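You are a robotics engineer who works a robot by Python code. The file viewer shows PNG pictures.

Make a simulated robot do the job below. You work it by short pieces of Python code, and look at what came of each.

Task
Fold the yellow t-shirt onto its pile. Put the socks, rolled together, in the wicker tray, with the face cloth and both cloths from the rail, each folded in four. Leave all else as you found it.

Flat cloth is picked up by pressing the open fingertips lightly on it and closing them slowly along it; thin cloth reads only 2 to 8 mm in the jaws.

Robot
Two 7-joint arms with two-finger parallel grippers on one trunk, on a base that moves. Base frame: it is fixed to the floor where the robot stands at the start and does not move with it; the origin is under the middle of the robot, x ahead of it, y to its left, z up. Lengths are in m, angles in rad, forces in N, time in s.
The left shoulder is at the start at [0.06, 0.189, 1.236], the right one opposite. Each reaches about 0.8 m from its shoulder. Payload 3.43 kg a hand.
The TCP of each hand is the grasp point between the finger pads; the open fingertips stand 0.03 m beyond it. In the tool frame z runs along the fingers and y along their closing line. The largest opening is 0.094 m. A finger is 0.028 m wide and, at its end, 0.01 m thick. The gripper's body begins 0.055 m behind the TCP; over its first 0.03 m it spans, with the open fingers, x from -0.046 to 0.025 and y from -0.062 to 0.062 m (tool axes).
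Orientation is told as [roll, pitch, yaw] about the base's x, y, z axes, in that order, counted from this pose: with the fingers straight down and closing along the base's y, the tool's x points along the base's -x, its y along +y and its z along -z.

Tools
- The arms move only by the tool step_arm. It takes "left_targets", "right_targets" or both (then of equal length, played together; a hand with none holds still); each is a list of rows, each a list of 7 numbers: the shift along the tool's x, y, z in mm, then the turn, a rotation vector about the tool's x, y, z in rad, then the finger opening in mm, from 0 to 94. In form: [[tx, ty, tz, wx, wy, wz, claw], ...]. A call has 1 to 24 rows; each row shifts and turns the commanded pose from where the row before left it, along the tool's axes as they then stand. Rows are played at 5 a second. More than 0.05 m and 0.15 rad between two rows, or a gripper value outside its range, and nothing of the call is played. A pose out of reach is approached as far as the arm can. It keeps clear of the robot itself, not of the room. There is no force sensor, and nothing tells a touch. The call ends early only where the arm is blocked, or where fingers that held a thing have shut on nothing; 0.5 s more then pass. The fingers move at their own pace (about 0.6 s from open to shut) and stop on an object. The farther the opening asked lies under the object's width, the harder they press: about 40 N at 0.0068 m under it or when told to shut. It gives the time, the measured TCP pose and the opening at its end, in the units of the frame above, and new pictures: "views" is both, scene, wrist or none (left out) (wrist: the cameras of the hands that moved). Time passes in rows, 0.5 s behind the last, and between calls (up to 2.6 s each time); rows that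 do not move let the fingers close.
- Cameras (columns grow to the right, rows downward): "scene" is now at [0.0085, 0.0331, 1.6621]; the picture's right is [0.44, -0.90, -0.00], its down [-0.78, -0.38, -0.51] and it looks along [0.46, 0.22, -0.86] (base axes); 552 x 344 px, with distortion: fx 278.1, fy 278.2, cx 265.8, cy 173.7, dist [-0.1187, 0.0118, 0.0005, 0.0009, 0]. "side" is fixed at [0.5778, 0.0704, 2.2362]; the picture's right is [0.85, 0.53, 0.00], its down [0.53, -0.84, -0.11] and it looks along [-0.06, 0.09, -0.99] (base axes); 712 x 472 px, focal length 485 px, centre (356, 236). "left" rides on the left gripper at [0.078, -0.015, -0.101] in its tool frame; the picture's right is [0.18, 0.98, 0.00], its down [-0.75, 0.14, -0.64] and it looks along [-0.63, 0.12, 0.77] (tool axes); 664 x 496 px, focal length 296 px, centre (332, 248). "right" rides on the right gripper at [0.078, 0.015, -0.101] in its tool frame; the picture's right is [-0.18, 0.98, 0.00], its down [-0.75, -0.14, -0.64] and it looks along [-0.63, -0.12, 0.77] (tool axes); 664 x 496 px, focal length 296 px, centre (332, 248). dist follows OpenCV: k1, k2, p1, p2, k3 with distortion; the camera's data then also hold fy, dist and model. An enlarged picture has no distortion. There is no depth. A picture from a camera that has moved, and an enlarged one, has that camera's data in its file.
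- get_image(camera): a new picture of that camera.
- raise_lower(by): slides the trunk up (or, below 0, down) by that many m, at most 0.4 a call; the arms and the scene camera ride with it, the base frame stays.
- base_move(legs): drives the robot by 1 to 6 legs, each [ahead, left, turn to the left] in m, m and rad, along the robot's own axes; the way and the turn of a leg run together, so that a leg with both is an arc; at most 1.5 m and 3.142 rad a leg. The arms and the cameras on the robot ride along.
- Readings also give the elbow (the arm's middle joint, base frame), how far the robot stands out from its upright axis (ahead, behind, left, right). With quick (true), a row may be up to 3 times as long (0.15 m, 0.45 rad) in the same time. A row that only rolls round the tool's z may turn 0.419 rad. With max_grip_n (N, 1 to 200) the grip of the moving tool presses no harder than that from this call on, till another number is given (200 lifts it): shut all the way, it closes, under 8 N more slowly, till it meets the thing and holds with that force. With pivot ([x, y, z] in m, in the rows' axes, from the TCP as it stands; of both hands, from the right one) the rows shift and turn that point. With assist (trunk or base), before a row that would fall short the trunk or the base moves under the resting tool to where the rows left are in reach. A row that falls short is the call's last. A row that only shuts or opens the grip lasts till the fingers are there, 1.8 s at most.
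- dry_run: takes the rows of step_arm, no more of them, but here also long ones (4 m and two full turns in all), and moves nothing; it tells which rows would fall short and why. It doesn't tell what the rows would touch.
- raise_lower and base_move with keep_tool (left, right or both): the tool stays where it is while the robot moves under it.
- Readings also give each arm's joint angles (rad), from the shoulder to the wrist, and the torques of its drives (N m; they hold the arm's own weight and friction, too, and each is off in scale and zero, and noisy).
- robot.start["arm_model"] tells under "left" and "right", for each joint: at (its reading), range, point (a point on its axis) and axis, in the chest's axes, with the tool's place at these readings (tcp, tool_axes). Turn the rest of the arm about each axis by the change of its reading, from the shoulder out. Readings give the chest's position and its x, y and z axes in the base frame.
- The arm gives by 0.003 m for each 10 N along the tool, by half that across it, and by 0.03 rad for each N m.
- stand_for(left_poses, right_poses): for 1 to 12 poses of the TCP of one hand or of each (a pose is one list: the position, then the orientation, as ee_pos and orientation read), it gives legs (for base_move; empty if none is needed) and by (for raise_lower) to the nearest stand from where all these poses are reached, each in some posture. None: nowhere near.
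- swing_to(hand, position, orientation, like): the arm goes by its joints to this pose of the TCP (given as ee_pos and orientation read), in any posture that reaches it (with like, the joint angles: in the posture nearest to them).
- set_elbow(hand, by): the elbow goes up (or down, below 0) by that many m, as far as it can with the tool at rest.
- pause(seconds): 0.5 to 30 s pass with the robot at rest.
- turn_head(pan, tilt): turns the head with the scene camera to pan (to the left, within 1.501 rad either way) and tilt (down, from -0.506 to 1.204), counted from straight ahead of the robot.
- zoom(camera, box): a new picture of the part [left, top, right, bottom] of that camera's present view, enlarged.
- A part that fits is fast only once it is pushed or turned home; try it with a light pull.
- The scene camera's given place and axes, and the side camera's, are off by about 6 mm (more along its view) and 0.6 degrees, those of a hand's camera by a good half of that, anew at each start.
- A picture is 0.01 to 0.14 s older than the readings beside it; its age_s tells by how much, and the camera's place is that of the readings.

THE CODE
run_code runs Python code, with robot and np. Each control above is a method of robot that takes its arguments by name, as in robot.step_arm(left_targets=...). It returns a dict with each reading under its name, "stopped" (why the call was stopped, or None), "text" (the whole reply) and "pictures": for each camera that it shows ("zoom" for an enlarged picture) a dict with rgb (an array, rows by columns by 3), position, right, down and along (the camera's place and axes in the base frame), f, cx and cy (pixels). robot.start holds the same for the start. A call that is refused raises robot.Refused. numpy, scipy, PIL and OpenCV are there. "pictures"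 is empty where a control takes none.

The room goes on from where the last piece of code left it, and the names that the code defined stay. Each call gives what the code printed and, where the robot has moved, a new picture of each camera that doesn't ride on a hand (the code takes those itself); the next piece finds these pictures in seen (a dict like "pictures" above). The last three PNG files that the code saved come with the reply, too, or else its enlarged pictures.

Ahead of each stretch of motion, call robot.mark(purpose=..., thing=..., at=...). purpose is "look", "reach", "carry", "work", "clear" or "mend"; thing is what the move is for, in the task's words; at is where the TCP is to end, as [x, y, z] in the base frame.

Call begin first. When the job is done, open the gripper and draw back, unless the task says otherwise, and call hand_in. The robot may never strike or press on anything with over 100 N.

Request:
begin()

```text
The code runs in /workdir/runs/start0.
clock: 0.0
left_ee_pos: [0.3666, 0.2531, 0.95]
left_orientation: [-0.002, 0.009, -0.004]
left_grip_width: 0.094
left_joint angles: [0.206, 0.412, 0.747, 1.772, 0.002, 0.216, -0.209]
left_joint torques: [-0.05, -11.81, -7.59, -2.05, 0.01, 0.03, 0.02]
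left_elbow: [0.2778, 0.2341, 1.4131]
right_ee_pos: [0.3471, -0.0627, 1.0092]
right_orientation: [0.005, -0.003, -0.002]
right_grip_width: 0.094
right_joint angles: [-0.412, 0.387, 0.443, 2.025, 0.01, 0.279, 0.405]
right_joint torques: [-0.37, -9.71, -6.6, -1.97, -0.02, 0.03, 0.02]
right_elbow: [0.244, -0.108, 1.465]
trunk travel left (down, up): [-0.808, 0.182]
robot x, y, heading: [0.003, 0.0016, 0.002]
stands out: [0.42, 0.23, 0.32, 0.27]
chest position: [0.0019, 0.0008, 1.2358]
chest axes: [[1.0, 0.0, -0.0015], [0.0, 1.0, -0.0006], [0.0015, 0.0006, 1.0]]
head pan, tilt: [0.454, 1.038]
at 0 s; pictures: scene, side
```

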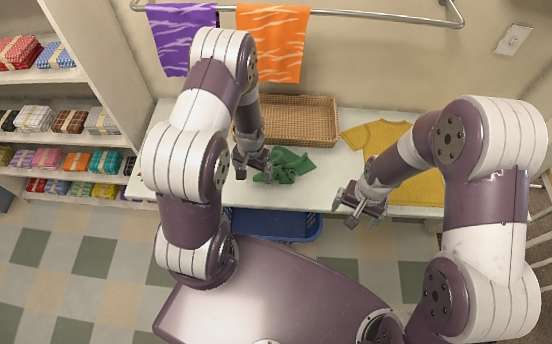

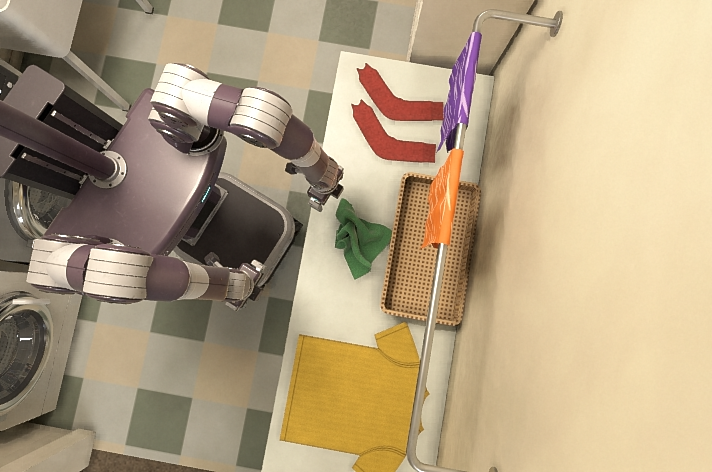

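```python
import json
print(robot.start.keys())
for k,v in robot.start.items():
    if k not in ('pictures','text'): print(k, v)
for c,p in robot.start['pictures'].items():
    print(c,{k:v for k,v in p.items() if k!='rgb'})
from PIL import Image
def save(p,name,scale=1):
    im=Image.fromarray(np.asarray(p['rgb']).astype('uint8'))
    if scale!=1: im=im.resize((int(im.width*scale),int(im.height*scale)),Image.LANCZOS)
    im.save(name)
r=robot.zoom(camera='side',box=[250,20,520,250]); save(r['pictures']['zoom'],'z1.png'); print({k:v for k,v in r['pictures']['zoom'].items() if k!='rgb'}, r['pictures']['zoom']['rgb'].shape)
r=robot.zoom(camera='side',box=[230,240,520,472]); save(r['pictures']['zoom'],'z2.png')
r=robot.zoom(camera='scene',box=[100,0,480,240]); save(r['pictures']['zoom'],'z3.png')
```

```text
dict_keys(['stopped', 'text', 'clock', 'left_ee_pos', 'left_orientation', 'left_grip_width', 'left_joint angles', 'left_joint torques', 'left_elbow', 'right_ee_pos', 'right_orientation', 'right_grip_width', 'right_joint angles', 'right_joint torques', 'right_elbow', 'trunk travel left (down, up)', 'robot x, y, heading', 'stands out', 'chest position', 'chest axes', 'head pan, tilt', 'pictures', 'arm_model'])
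stopped None
clock 0.0
left_ee_pos [0.3666, 0.2531, 0.95]
left_orientation [-0.002, 0.009, -0.004]
left_grip_width 0.094
left_joint angles [0.206, 0.412, 0.747, 1.772, 0.002, 0.216, -0.209]
left_joint torques [-0.05, -11.81, -7.59, -2.05, 0.01, 0.03, 0.02]
left_elbow [0.2778, 0.2341, 1.4131]
right_ee_pos [0.3471, -0.0627, 1.0092]
right_orientation [0.005, -0.003, -0.002]
right_grip_width 0.094
right_joint angles [-0.412, 0.387, 0.443, 2.025, 0.01, 0.279, 0.405]
right_joint torques [-0.37, -9.71, -6.6, -1.97, -0.02, 0.03, 0.02]
right_elbow [0.244, -0.108, 1.465]
trunk travel left (down, up) [-0.808, 0.182]
robot x, y, heading [0.003, 0.0016, 0.002]
stands out [0.42, 0.23, 0.32, 0.27]
chest position [0.0019, 0.0008, 1.2358]
chest axes [[1.0, 0.0, -0.0015], [0.0, 1.0, -0.0006], [0.0015, 0.0006, 1.0]]
head pan, tilt [0.454, 1.038]
arm_model {'left': {'at': [0.20595, 0.41277, 0.74683, 1.77221, 0.00122, 0.21712, -0.21014], 'range': [[-2.25147, 2.25147], [-0.31416, 2.70526], [-0.45379, 1.65806], [0.03491, 2.56563], [-2.86234, 2.86234], [-2.00713, 0.95993], [-3.00197, 3.00197]], 'point': [[0.0583, 0.1881, -0.0994], [0.0582, 0.1881, 0.0006], [0.1203, 0.201, 0.1461], [0.2763, 0.2336, 0.1781], [0.3273, 0.2443, 0.1007], [0.365, 0.2522, -0.0791], [0.3646, 0.2521, -0.1491]], 'axis': [[-0.0015, -0.0006, 1.0], [-0.2045, 0.9789, 0.0003], [-0.2045, 0.9789, 0.0003], [-0.2045, 0.9789, 0.0003], [-0.2052, -0.0432, 0.9778], [-0.2056, 0.9786, 0.0001], [0.0058, 0.0012, 1.0]], 'slides': [False, False, False, False, False, False, False], 'tcp': [0.3638, 0.252, -0.2841], 'tool_axes': [[-1.0, 0.0031, 0.0058], [0.003, 1.0, -0.0012], [-0.0058, -0.0012, -1.0]]}, 'right': {'at': [-0.41225, 0.38764, 0.44331, 2.02371, 0.01012, 0.2796, 0.40439], 'range': [[-2.25147, 2.25147], [-0.31416, 2.70526], [-0.45379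, 1.65806], [0.03491, 2.56563], [-2.86234, 2.86234], [-2.00713, 0.95993], [-3.00197, 3.00197]], 'point': [[0.0583, -0.1895, -0.0996], [0.0582, -0.1896, 0.0004], [0.113, -0.1656, 0.1474], [0.2417, -0.1093, 0.2291], [0.2947, -0.0861, 0.156], [0.3427, -0.0652, -0.0204], [0.3432, -0.0647, -0.0904]], 'axis': [[0.0015, 0.0006, -1.0], [-0.4007, 0.9162, 0.0], [-0.4007, 0.9162, 0.0], [-0.4007, 0.9162, 0.0], [0.2606, 0.114, -0.9587], [-0.3917, 0.9201, 0.0029], [0.007, 0.0061, -1.0]], 'slides': [False, False, False, False, False, False, False], 'tcp': [0.3441, -0.0639, -0.2254], 'tool_axes': [[-1.0, 0.002, -0.007], [0.002, 1.0, 0.0061], [0.007, 0.0061, -1.0]]}}
scene {'position': array([0.0085, 0.0331, 1.6621]), 'right': array([ 4.376e-01, -8.992e-01, -1.000e-04]), 'down': array([-0.7753, -0.3773, -0.5065]), 'along': array([ 0.4554,  0.2217, -0.8622]), 'f': 278.1, 'cx': 265.8, 'cy': 173.7, 'fy': 278.2, 'dist': array([-0.1187,  0.0118,  0.0005,  0.0009,  0.    ]), 'model': 'radial', 'age_s': 0.05}
right {'position': array([ 0.2687, -0.0487,  1.1099]), 'right': array([0.1874, 0.9822, 0.0038]), 'down': array([ 0.7511, -0.1458,  0.6439]), 'along': array([ 0.6331, -0.1179, -0.7651]), 'f': 295.7, 'cx': 332.0, 'cy': 248.0, 'age_s': 0.045}
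left {'position': array([0.2898, 0.2396, 1.0523]), 'right': array([-0.1798,  0.9837, -0.0024]), 'down': array([0.7605, 0.1405, 0.634 ]), 'along': array([ 0.624 ,  0.1121, -0.7733]), 'f': 295.7, 'cx': 332.0, 'cy': 248.0, 'age_s': 0.044}
side {'position': array([0.5778, 0.0704, 2.2362]), 'right': array([0.8487, 0.5289, 0.    ]), 'down': array([ 0.5256, -0.8435, -0.1105]), 'along': array([-0.0584,  0.0938, -0.9939]), 'f': 485.4, 'cx': 356.0, 'cy': 236.0, 'age_s': 0.075}
{'position': array([0.5778, 0.0704, 2.2362]), 'right': array([0.8487, 0.5289, 0.    ]), 'down': array([ 0.5256, -0.8435, -0.1105]), 'along': array([-0.0584,  0.0938, -0.9939]), 'f': 996.2, 'cx': 296.5, 'cy': 443.3, 'age_s': 0.075} (472, 712, 3)
at 0 s; pictures: z1.png, z2.png, z3.png
```

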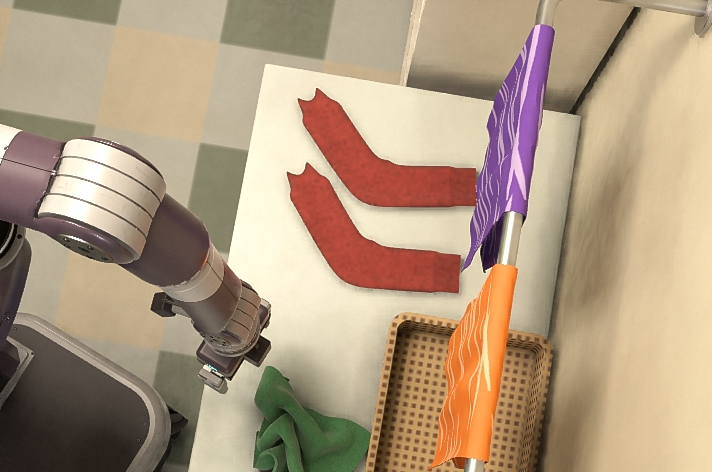

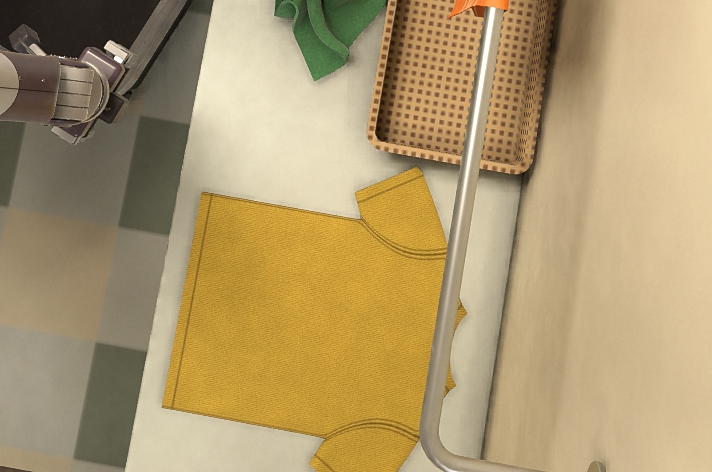

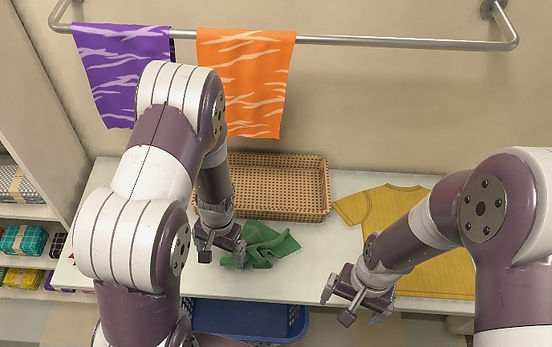

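```python
r=robot.get_image(camera='left'); save(r['pictures']['left'],'l.png')
r=robot.get_image(camera='right'); save(r['pictures']['right'],'r.png')
robot.mark(purpose='look',thing='pile of t-shirts',at=[0.347,-0.063,1.009])
r=robot.turn_head(pan=-0.6,tilt=0.85); save(r['pictures']['scene'],'s.png',2)
print(r['text'])
```

```text
clock: 1.7
left_ee_pos: [0.3667, 0.2533, 0.95]
left_orientation: [-0.004, 0.01, -0.004]
left_grip_width: 0.094
left_joint angles: [0.206, 0.414, 0.745, 1.772, 0.003, 0.22, -0.213]
left_joint torques: [-0.25, -11.67, -7.14, -1.81, 0.0, 0.01, 0.06]
left_elbow: [0.2781, 0.2349, 1.4132]
right_ee_pos: [0.3472, -0.0625, 1.0095]
right_orientation: [0.003, -0.003, -0.002]
right_grip_width: 0.094
right_joint angles: [-0.412, 0.387, 0.442, 2.023, 0.01, 0.283, 0.405]
right_joint torques: [-0.39, -9.72, -6.6, -1.93, -0.02, 0.03, 0.01]
right_elbow: [0.244, -0.108, 1.465]
trunk travel left (down, up): [-0.808, 0.182]
robot x, y, heading: [0.003, 0.0016, 0.002]
stands out: [0.42, 0.23, 0.32, 0.28]
chest position: [0.0019, 0.0007, 1.2358]
chest axes: [[1.0, 0.0, -0.0015], [0.0, 1.0, -0.0006], [0.0015, 0.0006, 1.0]]
head pan, tilt: [-0.602, 0.852]
at 2 s; pictures: scene, side, l.png, r.png, s.png
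```

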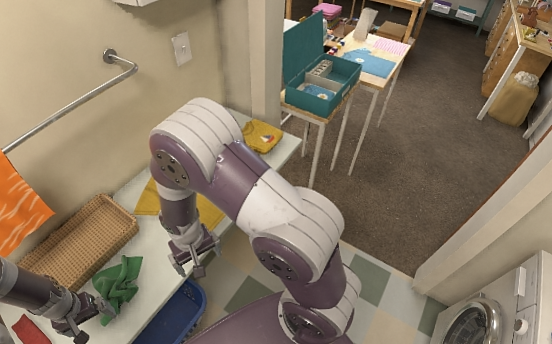

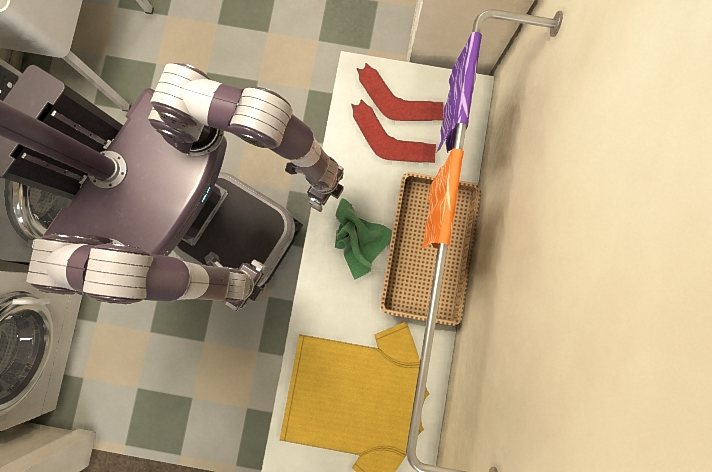

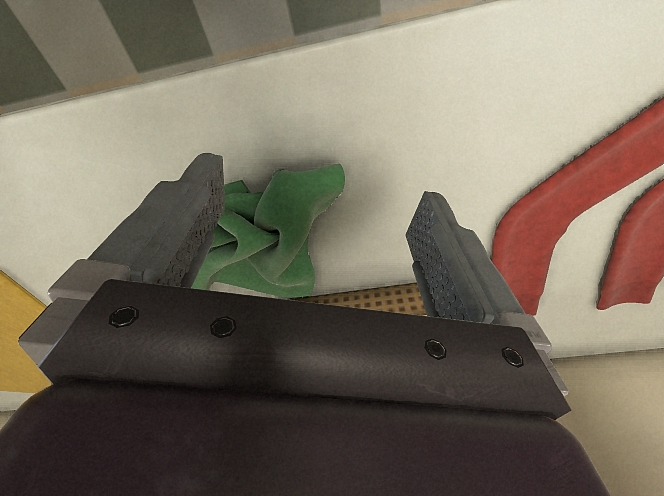

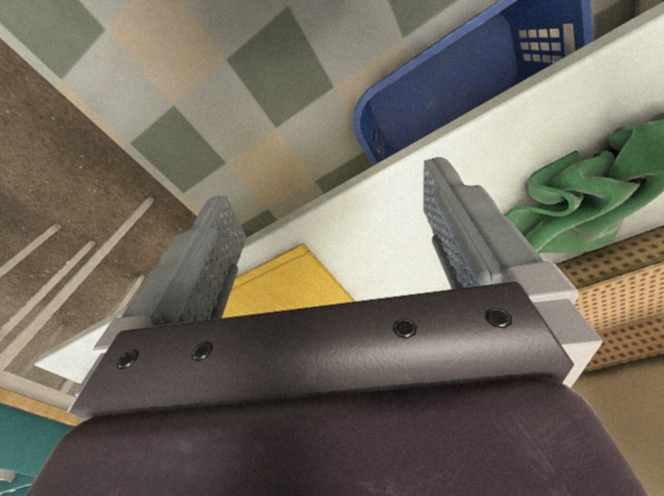

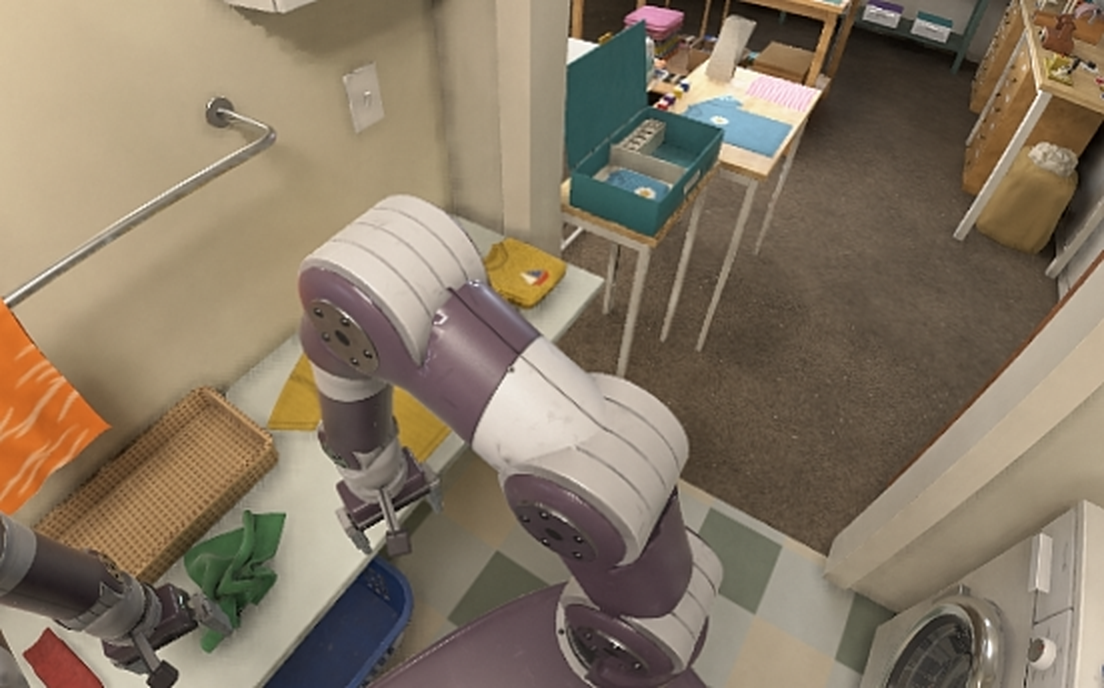

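```python
r=robot.zoom(camera='scene',box=[215,95,315,165]); save(r['pictures']['zoom'],'z1.png',1.5); zp=r['pictures']['zoom']
print({k:v for k,v in zp.items() if k!='rgb'})
S1=robot.get_image(camera='scene')['pictures']['scene']
print({k:v for k,v in S1.items() if k!='rgb'})
```

```text
{'position': array([ 0.0139, -0.0481,  1.6766]), 'right': array([-0.566 , -0.8244,  0.0013]), 'down': array([-0.6213,  0.4255, -0.658 ]), 'along': array([ 0.5419, -0.3733, -0.753 ]), 'f': 1355.0, 'cx': 280.3, 'cy': 388.9, 'age_s': 0.055}
{'position': array([ 0.0139, -0.0481,  1.6766]), 'right': array([-0.566 , -0.8244,  0.0013]), 'down': array([-0.6213,  0.4255, -0.658 ]), 'along': array([ 0.5419, -0.3733, -0.753 ]), 'f': 278.1, 'cx': 265.8, 'cy': 173.7, 'fy': 278.2, 'dist': array([-0.1187,  0.0118,  0.0005,  0.0009,  0.    ]), 'model': 'radial', 'age_s': 0.055}
at 2 s; pictures: z1.png
```

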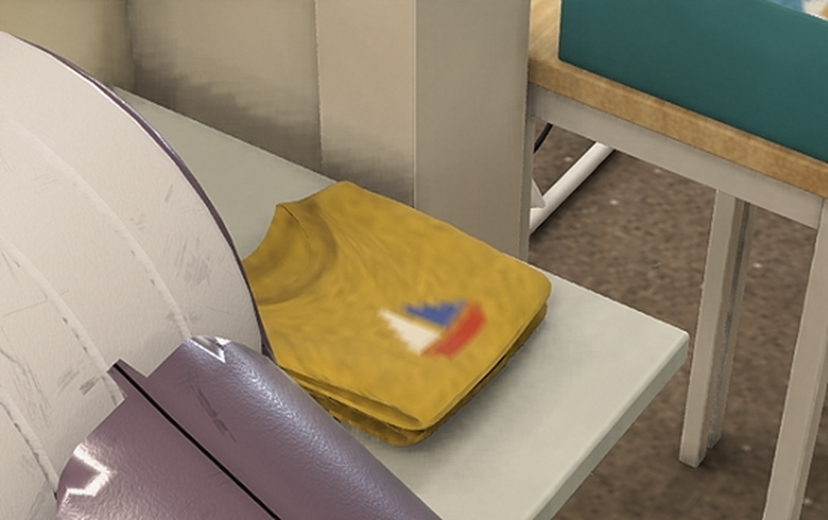

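```python
import cv2
from scipy.spatial.transform import Rotation as Rot
def ray(p,u,v):
    f=p['f']; fy=p.get('fy',f)
    if 'dist' in p and p['dist'] is not None:
        K=np.array([[f,0,p['cx']],[0,fy,p['cy']],[0,0,1.]])
        x,y=cv2.undistortPointsIter(np.array([[[u,v]]],float),K,np.array(p['dist'],float),None,None,(cv2.TERM_CRITERIA_COUNT|cv2.TERM_CRITERIA_EPS,50,1e-9))[0,0]
    else: x,y=(u-p['cx'])/f,(v-p['cy'])/fy
    d=x*np.array(p['right'])+y*np.array(p['down'])+np.array(p['along'])
    return np.array(p['position'],float),d/np.linalg.norm(d)
def onz(p,u,v,z):
    o,d=ray(p,u,v); return o+d*(z-o[2])/d[2]
def proj(p,X):
    X=np.atleast_2d(np.array(X,float))-p['position']
    x=X@p['right']/(X@p['along']); y=X@p['down']/(X@p['along'])
    if 'dist' in p and p['dist'] is not None:
        k1,k2,p1,p2,k3=p['dist']; r2=x*x+y*y; s=1+k1*r2+k2*r2*r2+k3*r2**3
        x,y=x*s+2*p1*x*y+p2*(r2+2*x*x), y*s+p1*(r2+2*y*y)+2*p2*x*y
    return np.stack([p['cx']+p['f']*x,p['cy']+p.get('fy',p['f'])*y],1)
def tri(*obs):
    A=np.zeros((3,3)); b=np.zeros(3); R=[]
    for p,u,v in obs:
        o,d=ray(p,u,v); M=np.eye(3)-np.outer(d,d); A+=M; b+=M@o; R.append((o,M))
    X=np.linalg.solve(A,b)
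    return X,[round(float(np.linalg.norm(M@(X-o))),4) for o,M in R]
def zoom(cam,box,name=None,scale=1):
    p=robot.zoom(camera=cam,box=[int(b) for b in box])['pictures']['zoom']
    if name: save(p,name,scale)
    return p
def img(cam,name=None,scale=1):
    p=robot.get_image(camera=cam)['pictures'][cam]
    if name: save(p,name,scale)
    return p
np.set_printoptions(precision=4,suppress=True)
S0=robot.start['pictures']['scene']; D0=robot.start['pictures']['side']
save(S0,'s0.png',2.5); save(D0,'d0.png',2)
L0=img('left'); R0=img('right')
za=zoom('scene',[0,170,230,344],'z1.png',2)
```

```text
at 2 s; pictures: s0.png, d0.png, z1.png
```

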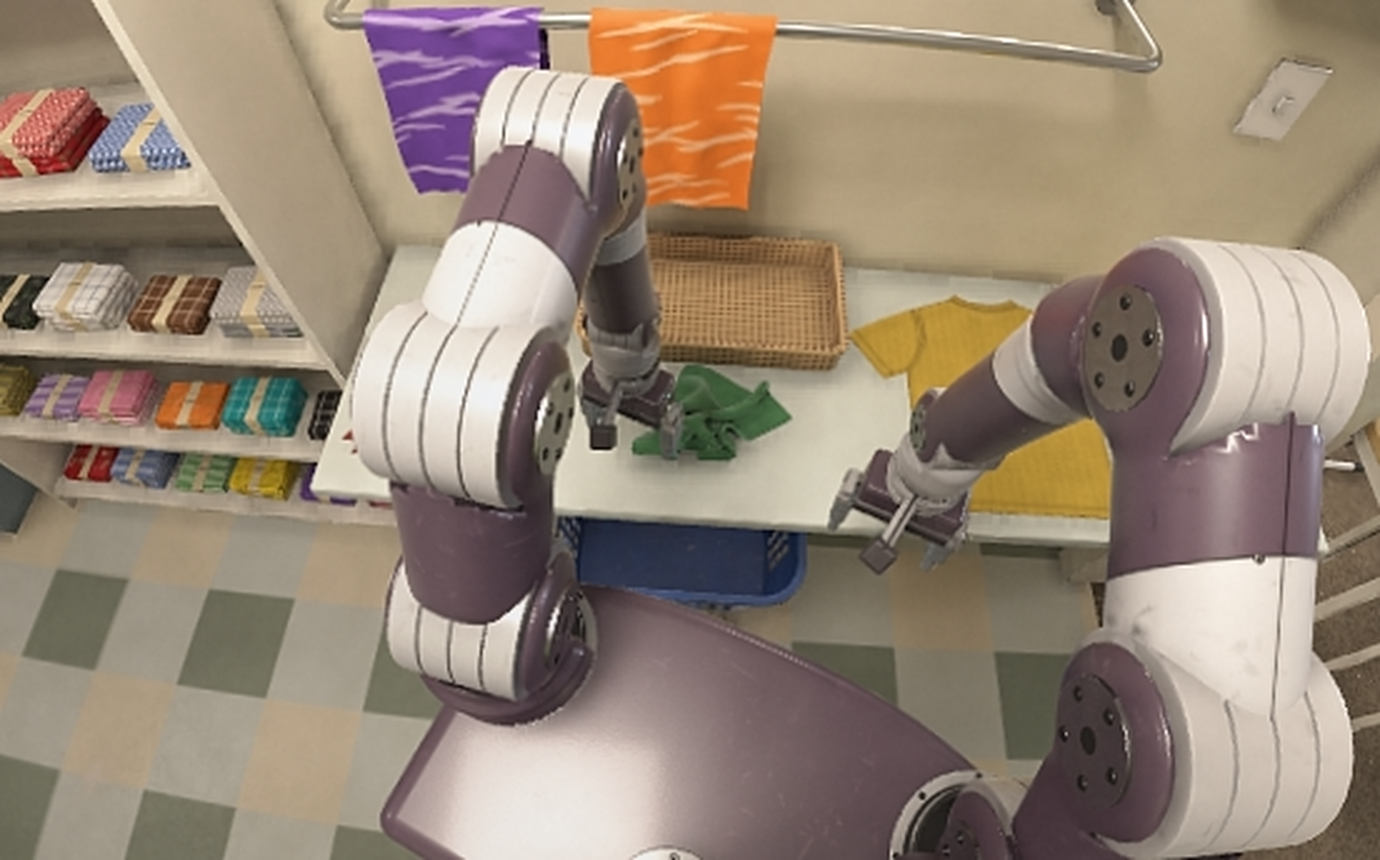

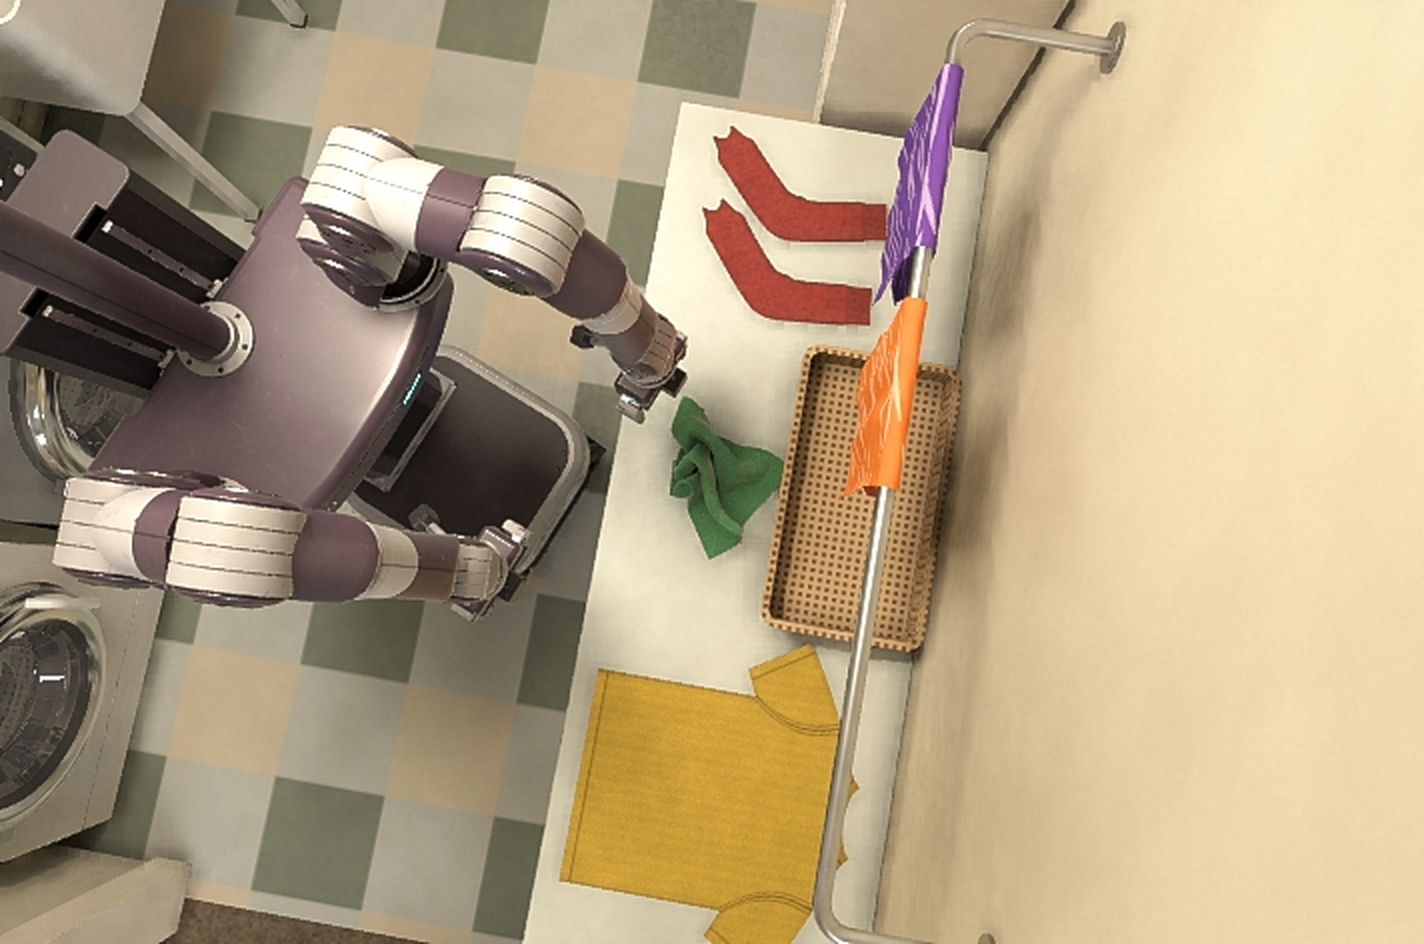

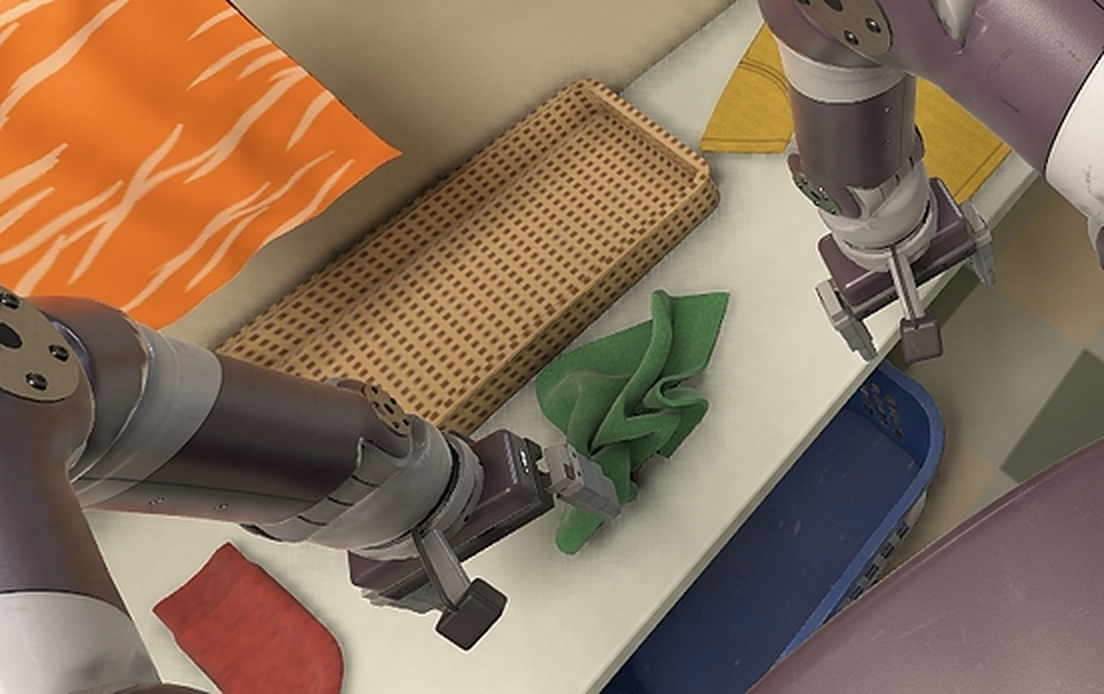

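```python
def s0(u,v): return (S0,(u+.5)/2.5-.5,(v+.5)/2.5-.5)
def d0(u,v): return (D0,(u+.5)/2-.5,(v+.5)/2-.5)
def Za(u,v): return (za,u/2,v/2)
print('table FL',tri(s0(311,487),d0(682,102)))
print('sleeve outer corner',tri(s0(849,332),d0(811,645),Za(700,151)))
print('sleeve inner corner',tri(s0(890,378),d0(749,668)))
print('hem L',tri((R0,302,243),d0(599,669)))
print('green tip',tri(s0(792,417),d0(710,558),Za(729,292)))
print('green tip2',tri(s0(633,452),d0(686,397),Za(568,555),(L0,341,165)))
print('sock cuff',tri(Za(224,541),d0(870,325)),tri(Za(153,608),d0(870,289)))
print('collar L',tri(s0(954,294),d0(858,786)),tri(s0(1013,302),d0(848,859)))
print('orange top R',tri(s0(776,22),d0(884,488)),'top L',tri(s0(592,14),d0(916,298)))
print('purple top R',tri(s0(541,12),d0(927,249)),'top L',tri(s0(364,14),d0(956,66)))
print('orange bottom R',tri(s0(748,209),d0(843,496),Za(402,153)))
print('tray corner BR',tri(s0(838,245),d0(915,648),Za(586,80)),'FR',tri(s0(842,352),d0(765,620),Za(708,168)))
```

```text
table FL (array([0.1586, 0.6557, 0.8285]), [0.0053, 0.0053])
sleeve outer corner (array([0.7495, 0.0632, 0.8122]), [0.0112, 0.0041, 0.0148])
sleeve inner corner (array([ 0.6883, -0.0086,  0.8212]), [0.0007, 0.0007])
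hem L (array([ 0.505 , -0.129 ,  0.8053]), [0.004, 0.004])
green tip (array([0.5597, 0.0897, 0.8183]), [0.0099, 0.0067, 0.0164])
green tip2 (array([0.4032, 0.2697, 0.8169]), [0.0104, 0.0096, 0.015, 0.0128])
sock cuff (array([0.5822, 0.5059, 0.815 ]), [0.0127, 0.0127]) (array([0.5544, 0.5515, 0.8193]), [0.0133, 0.0133])
collar L (array([ 0.9068, -0.0631,  0.8159]), [0.0035, 0.0035]) (array([ 0.9493, -0.1595,  0.8046]), [0.0021, 0.0021])
orange top R (array([0.6712, 0.2336, 1.3044]), [0.0005, 0.0005]) top L (array([0.6028, 0.4075, 1.3059]), [0.0032, 0.0032])
purple top R (array([0.5866, 0.457 , 1.3055]), [0.0025, 0.0025]) top L (array([0.5158, 0.6346, 1.3068]), [0.0043, 0.0043])
orange bottom R (array([0.6611, 0.2304, 1.0675]), [0.0057, 0.0099, 0.0155])
tray corner BR (array([0.8683, 0.1343, 0.8663]), [0.0085, 0.0062, 0.0144]) FR (array([0.671 , 0.0579, 0.865 ]), [0.0122, 0.005, 0.0172])
at 2 s; pictures: none, as the robot has not moved
```

```python
ZT=0.815
a=onz(*d0(682,102),ZT); b=onz(*d0(523,943),ZT); c=onz(*d0(987,152),ZT); d=onz(*d0(877,900),ZT)
print(a,b,c,d)
e=(a-b)/np.linalg.norm(a-b); TH=np.arctan2(-e[0],e[1]); print(TH, np.arctan2(-(c-d)[0],(c-d)[1]))
U=np.array([np.cos(TH),np.sin(TH),0]); V=np.array([-np.sin(TH),np.cos(TH),0])
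def T(X): X=np.array(X,float); return np.array([X@U,X@V,X[2]])
def B(t): return t[0]*U+t[1]*V+np.array([0,0,t[2]])
for x in (a,b,c,d): print(T(x))
def ortho(p,u0,u1,v0,v1,z=None,s=1000,name=None,grid=0.05):
    # picture: up=+u (wall), left=+v
    z=ZT if z is None else z
    H=int((u1-u0)*s); W=int((v1-v0)*s)
    uu=u1-(np.arange(H)+.5)/s; vv=v1-(np.arange(W)+.5)/s
    G=uu[:,None,None]*U+vv[None,:,None]*V+np.array([0,0,z])
    px=proj(p,G.reshape(-1,3)).reshape(H,W,2).astype('float32')
    im=cv2.remap(np.ascontiguousarray(p['rgb']).astype('uint8'),px[...,0],px[...,1],cv2.INTER_CUBIC)
    raw=im.copy()
    if grid:
        ov=im.copy()
        for g in np.arange(np.ceil(u0/grid)*grid,u1,grid):
            y=int((u1-g)*s); cv2.line(ov,(0,y),(W,y),(0,0,255),1)
        for g in np.arange(np.ceil(v0/grid)*grid,v1,grid):
            x=int((v1-g)*s); cv2.line(ov,(x,0),(x,H),(0,0,255),1)
        im=cv2.addWeighted(ov,0.3,im,0.7,0)
        for g in np.arange(np.ceil(u0/grid)*grid,u1,grid):
            cv2.putText(im,'%.2f'%g,(2,int((u1-g)*s)-2),cv2.FONT_HERSHEY_SIMPLEX,0.4,(0,0,160),1,cv2.LINE_AA)
        for g in np.arange(np.ceil(v0/grid)*grid,v1,grid):
            cv2.putText(im,'%.2f'%g,(int((v1-g)*s)+2,12),cv2.FONT_HERSHEY_SIMPLEX,0.4,(0,0,160),1,cv2.LINE_AA)
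    if name: Image.fromarray(im).save(name)
    return raw
ortho(D0,0.3,1.0,-0.8,0.7,name='o1.png',grid=0.1)
ortho(S1,0.3,1.0,-1.3,0.2,name='o2.png',grid=0.1)
ortho(zp,0.3,1.0,-1.3,-0.6,z=0.84,name='o3.png',grid=0.05);
```

```text
[0.1512 0.6664 0.815 ] [ 0.6194 -0.4971  0.815 ] [0.5898 0.845  0.815 ] [ 1.0097 -0.1859  0.815 ]
0.3825753681490198 0.38686620939655086
[0.3891 0.5617 0.815 ]
[ 0.3891 -0.6924  0.815 ]
[0.8626 0.5637 0.815 ]
[ 0.8673 -0.5494  0.815 ]
at 2 s; pictures: o1.png, o2.png, o3.png
```

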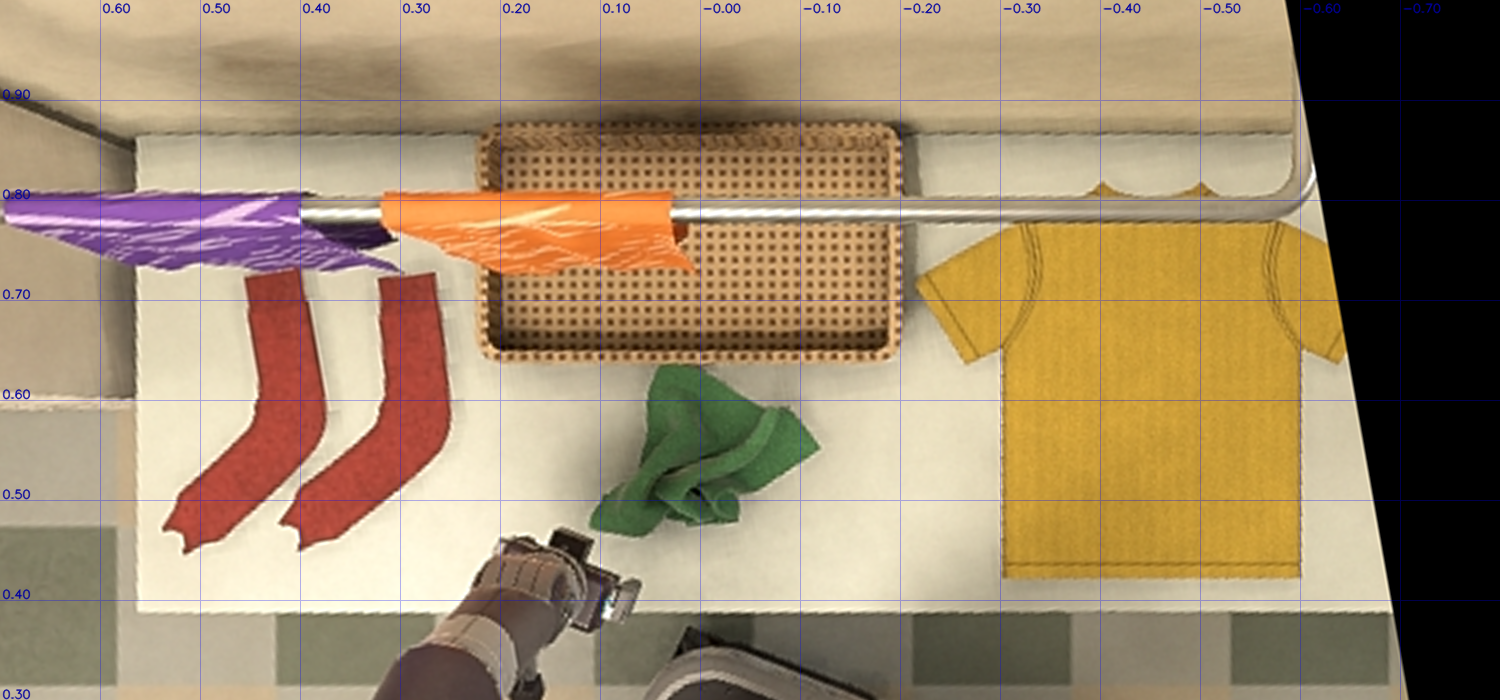

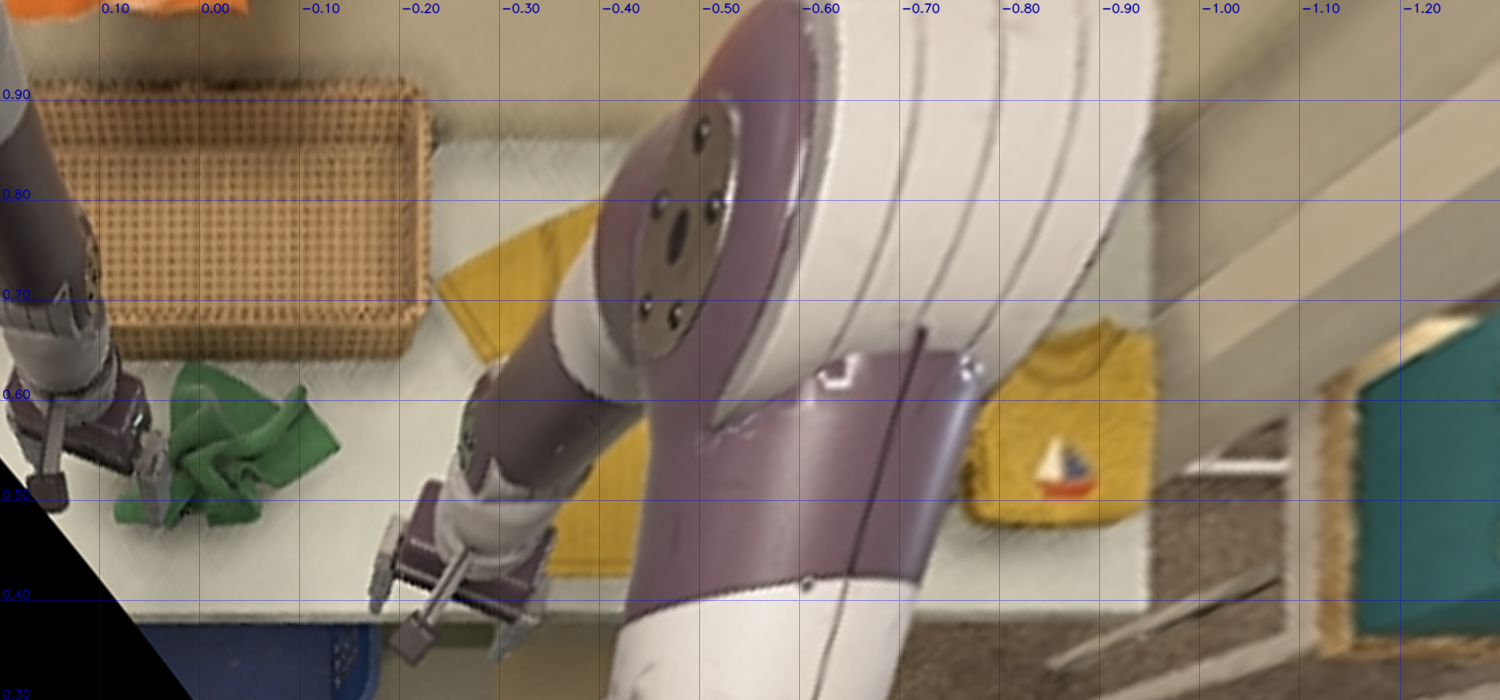

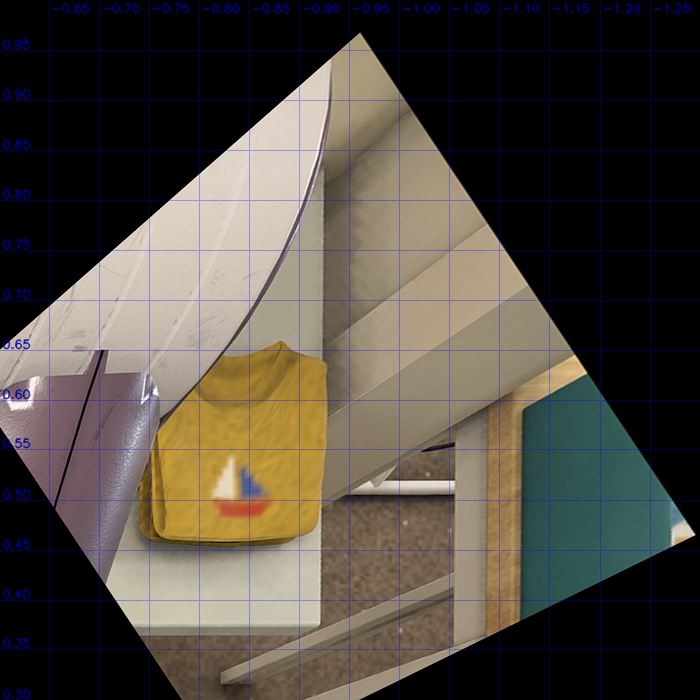

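```python
zb=zoom('side',[150,140,340,330],'z1.png',1.5)
zc=zoom('side',[340,330,470,472],'z2.png',1.5)
print('basket rim corner',tri(s0(803,585),(R0,356,118),Za(943,425)))
for z in (0.2,0.25,0.3): print(z,T(onz(*s0(690,607),z)),T(onz(*s0(806,560),z)),T(onz(*s0(600,597),z)))
def s1(u,v): return (S1,(u+.5)/2-.5,(v+.5)/2-.5)
print('door frame near floor',T(onz(*s1(845,592),0)),T(onz(*s1(826,572),0)),T(onz(*s1(678,478),0)))
print('washer',T(onz(*d0(112,820),0)),T(onz(*d0(160,600),0)))
for n,X in dict(orangeR=[0.6712,0.2336,1.3044],orangeL=[0.6028,0.4075,1.3059],pR=[0.5866,0.457,1.3055],pL=[0.5158,0.6346,1.3068],ob=[0.6611,0.2304,1.0675]).items(): print(n,T(X))
print('rail R bend',T(tri(s0(1155,66),s1(272,137),d0(822,925))[0]),'mount',T(tri(s0(1108,3),s1(218,110))[0]))
print('pile frame', [T(onz(zp,u/1.5,v/1.5,ZT)) for u,v in [(688,335),(528,255),(415,205),(320,180),(112,88)]])
AM=robot.start['arm_model']
def fk(hand,q,chest=None,axes=None):
    m=AM[hand]; P=[np.array(p,float) for p in m['point']]+[np.array(m['tcp'],float)]; A=[np.array(a,float) for a in m['axis']]
    Rt=np.array(m['tool_axes'],float).T
    for i in range(7):
        Rr=Rot.from_rotvec(A[i]/np.linalg.norm(A[i])*(q[i]-m['at'][i])).as_matrix()
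        for j in range(i+1,8): P[j]=P[i]+Rr@(P[j]-P[i])
        for j in range(i+1,7): A[j]=Rr@A[j]
        Rt=Rr@Rt
    P=np.array(P); A=np.array(A)
    if chest is not None:
        C=np.array(axes,float).T
        P=P@C.T+chest; A=A@C.T; Rt=C@Rt
    return P,A,Rt
P,A,Rt=fk('left',AM['left']['at']); print(np.linalg.norm(np.diff(P,axis=0),axis=1))
print(fk('left',[0]*7)[0]); print(fk('right',[0]*7)[0])
```

```text
basket rim corner (array([ 0.5039, -0.0321,  0.3471]), [0.0146, 0.0046, 0.0142])
0.2 [0.4545 0.0051 0.2   ] [ 0.5777 -0.2466  0.2   ] [0.4625 0.2002 0.2   ]
0.25 [0.4396 0.0059 0.25  ] [ 0.5587 -0.2372  0.25  ] [0.4474 0.1943 0.25  ]
0.3 [0.4248 0.0067 0.3   ] [ 0.5396 -0.2279  0.3   ] [0.4323 0.1884 0.3   ]
door frame near floor [-0.5297 -0.9788  0.    ] [-0.4586 -1.0095  0.    ] [ 0.074  -1.0595  0.    ]
washer [-0.6635 -0.9057  0.    ] [-0.6727 -0.4135  0.    ]
orangeR [ 0.7099 -0.0339  1.3044]
orangeL [0.7113 0.153  1.3059]
pR [0.7148 0.205  1.3055]
pL [0.7154 0.3962 1.3068]
ob [ 0.6993 -0.0331  1.0675]
rail R bend [ 0.718  -0.4458  1.2961] mount [ 1.2071 -0.6226  1.1476]
pile frame [array([ 0.3854, -0.9442,  0.815 ]), array([ 0.5103, -0.9547,  0.815 ]), array([ 0.6007, -0.9569,  0.815 ]), array([ 0.6695, -0.9434,  0.815 ]), array([ 0.8546, -0.947 ,  0.815 ])]
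[0.1    0.1587 0.1626 0.0933 0.1839 0.07   0.135 ]
[[ 0.0583  0.1881 -0.0994]
 [ 0.0582  0.1881  0.0006]
 [ 0.058   0.188   0.1593]
 [ 0.0923  0.1879  0.3182]
 [ 0.0575  0.1879  0.4048]
 [ 0.0573  0.1877  0.5886]
 [ 0.0572  0.1876  0.6586]
 [ 0.057   0.1876  0.7936]]
[[ 0.0583 -0.1895 -0.0996]
 [ 0.0582 -0.1896  0.0004]
 [ 0.058  -0.1897  0.1591]
 [ 0.0924 -0.1898  0.3179]
 [ 0.0576 -0.1898  0.4044]
 [ 0.0573 -0.19    0.5884]
 [ 0.0572 -0.19    0.6584]
 [ 0.0571 -0.1901  0.7934]]
at 2 s; pictures: z1.png, z2.png
```

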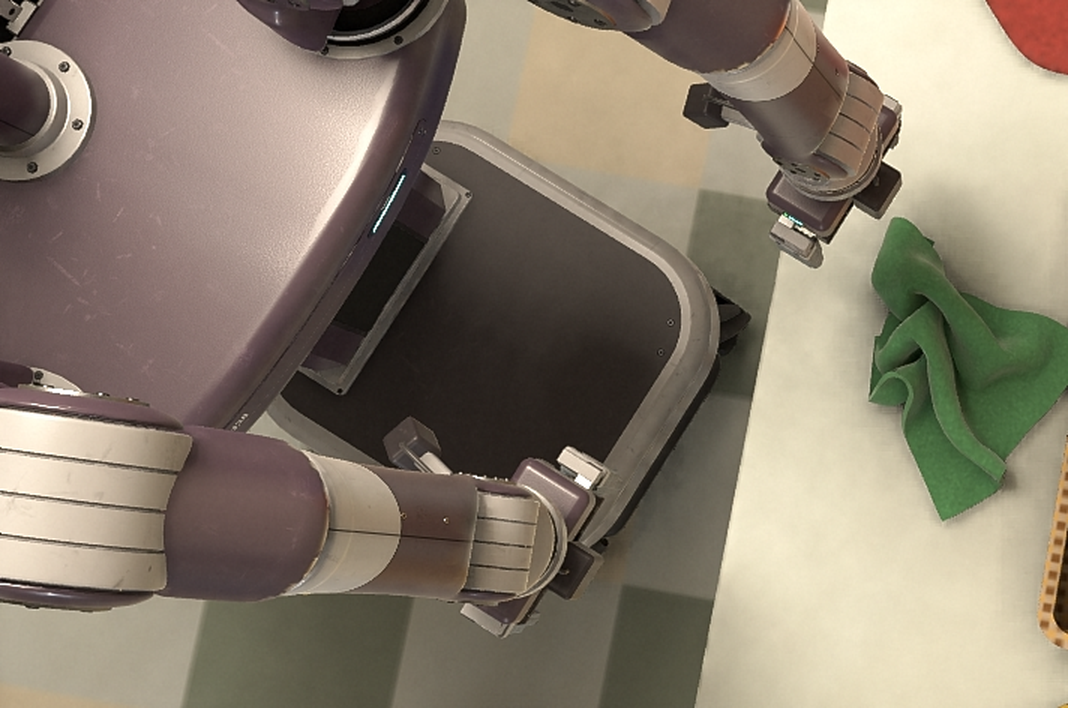

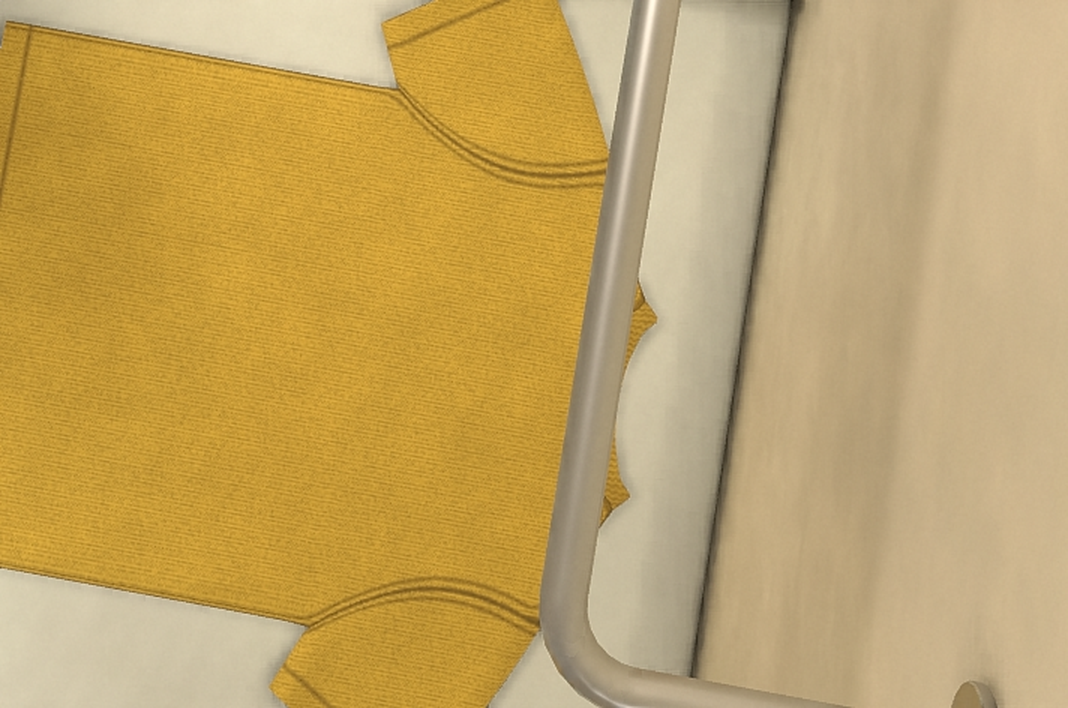

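```python
def Zb(u,v): return (zb,u/1.5,v/1.5)
for z in (0.05,0.25,0.35): print(z,[onz(*Zb(*q),z)[:2].round(3) for q in [(750,318),(718,320),(600,545),(640,220),(440,125),(275,405)]])
print('chest front',onz(*Zb(410,235),1.1))
print('thing near floor',T(onz(*s0(1062,578),0)),T(onz(*s0(1102,580),0)))
RT=Rot.from_euler('z',TH).as_matrix()   # table->base
RD=np.diag([-1.,1,-1])
def Rrpy(o): return Rot.from_euler('xyz',o).as_matrix()@RD
def rpy(R): return Rot.from_matrix(R@RD).as_euler('xyz')
def ori(yaw=0,fwd=0,left=0):
    # table-frame tool rotation: yaw (deg) about z, then fingers leaned toward +u by fwd and toward +v by left (deg)
    R=Rot.from_euler('z',yaw,degrees=True).as_matrix()@RD
    w=np.radians([left,-fwd,0.])
    return Rot.from_rotvec(w).as_matrix()@R
ST={'last':robot.start}
def upd(r):
    if 'left_ee_pos' in r: ST['last']=r
    return r
def meas(h,r=None):
    r=r or ST['last']; return T(r[h+'_ee_pos']),RT.T@Rrpy(r[h+'_orientation'])
upd(r) 
r=robot.dry_run(left_targets=[[0,0,50,0,0,0,94]]); print(r)
print(ori(0,30,0)[:,2],ori(0,0,30)[:,2])
def pose6(p,R): return list(map(float,B(p)))+list(map(float,rpy(RT@R)))
r=robot.stand_for(left_poses=[pose6([0.69,-0.24,0.845],ori()),pose6([0.79,-0.38,0.86],ori(0,20))],right_poses=[pose6([0.44,-0.32,0.845],ori()),pose6([0.79,-0.52,0.86],ori(0,20))]); print(r)
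```

```text
0.05 [array([0.219, 0.191]), array([0.187, 0.168]), array([ 0.215, -0.136]), array([0.039, 0.221]), array([-0.235,  0.191]), array([-0.212, -0.204])]
0.25 [array([0.252, 0.18 ]), array([0.223, 0.159]), array([ 0.248, -0.118]), array([0.089, 0.208]), array([-0.161,  0.18 ]), array([-0.14 , -0.178])]
0.35 [array([0.268, 0.174]), array([0.241, 0.155]), array([ 0.264, -0.108]), array([0.113, 0.201]), array([-0.123,  0.174]), array([-0.104, -0.166])]
chest front [0.1789 0.0633 1.1   ]
thing near floor [ 0.6403 -0.9528  0.    ] [ 0.6392 -1.064   0.    ]
{'stopped': None, 'text': 'every row is in reach', 'every row is in reach': '', 'pictures': {}}
[ 0.5    0.    -0.866] [ 0.     0.5   -0.866]
{'stopped': None, 'text': 'legs: [[0.45, -0.45, 0.0], [0.0, 0.0, 0.524]]\nby: -0.1', 'legs': [[0.45, -0.45, 0.0], [0.0, 0.0, 0.524]], 'by': -0.1, 'pictures': {}}
at 2 s; pictures: scene, side
```

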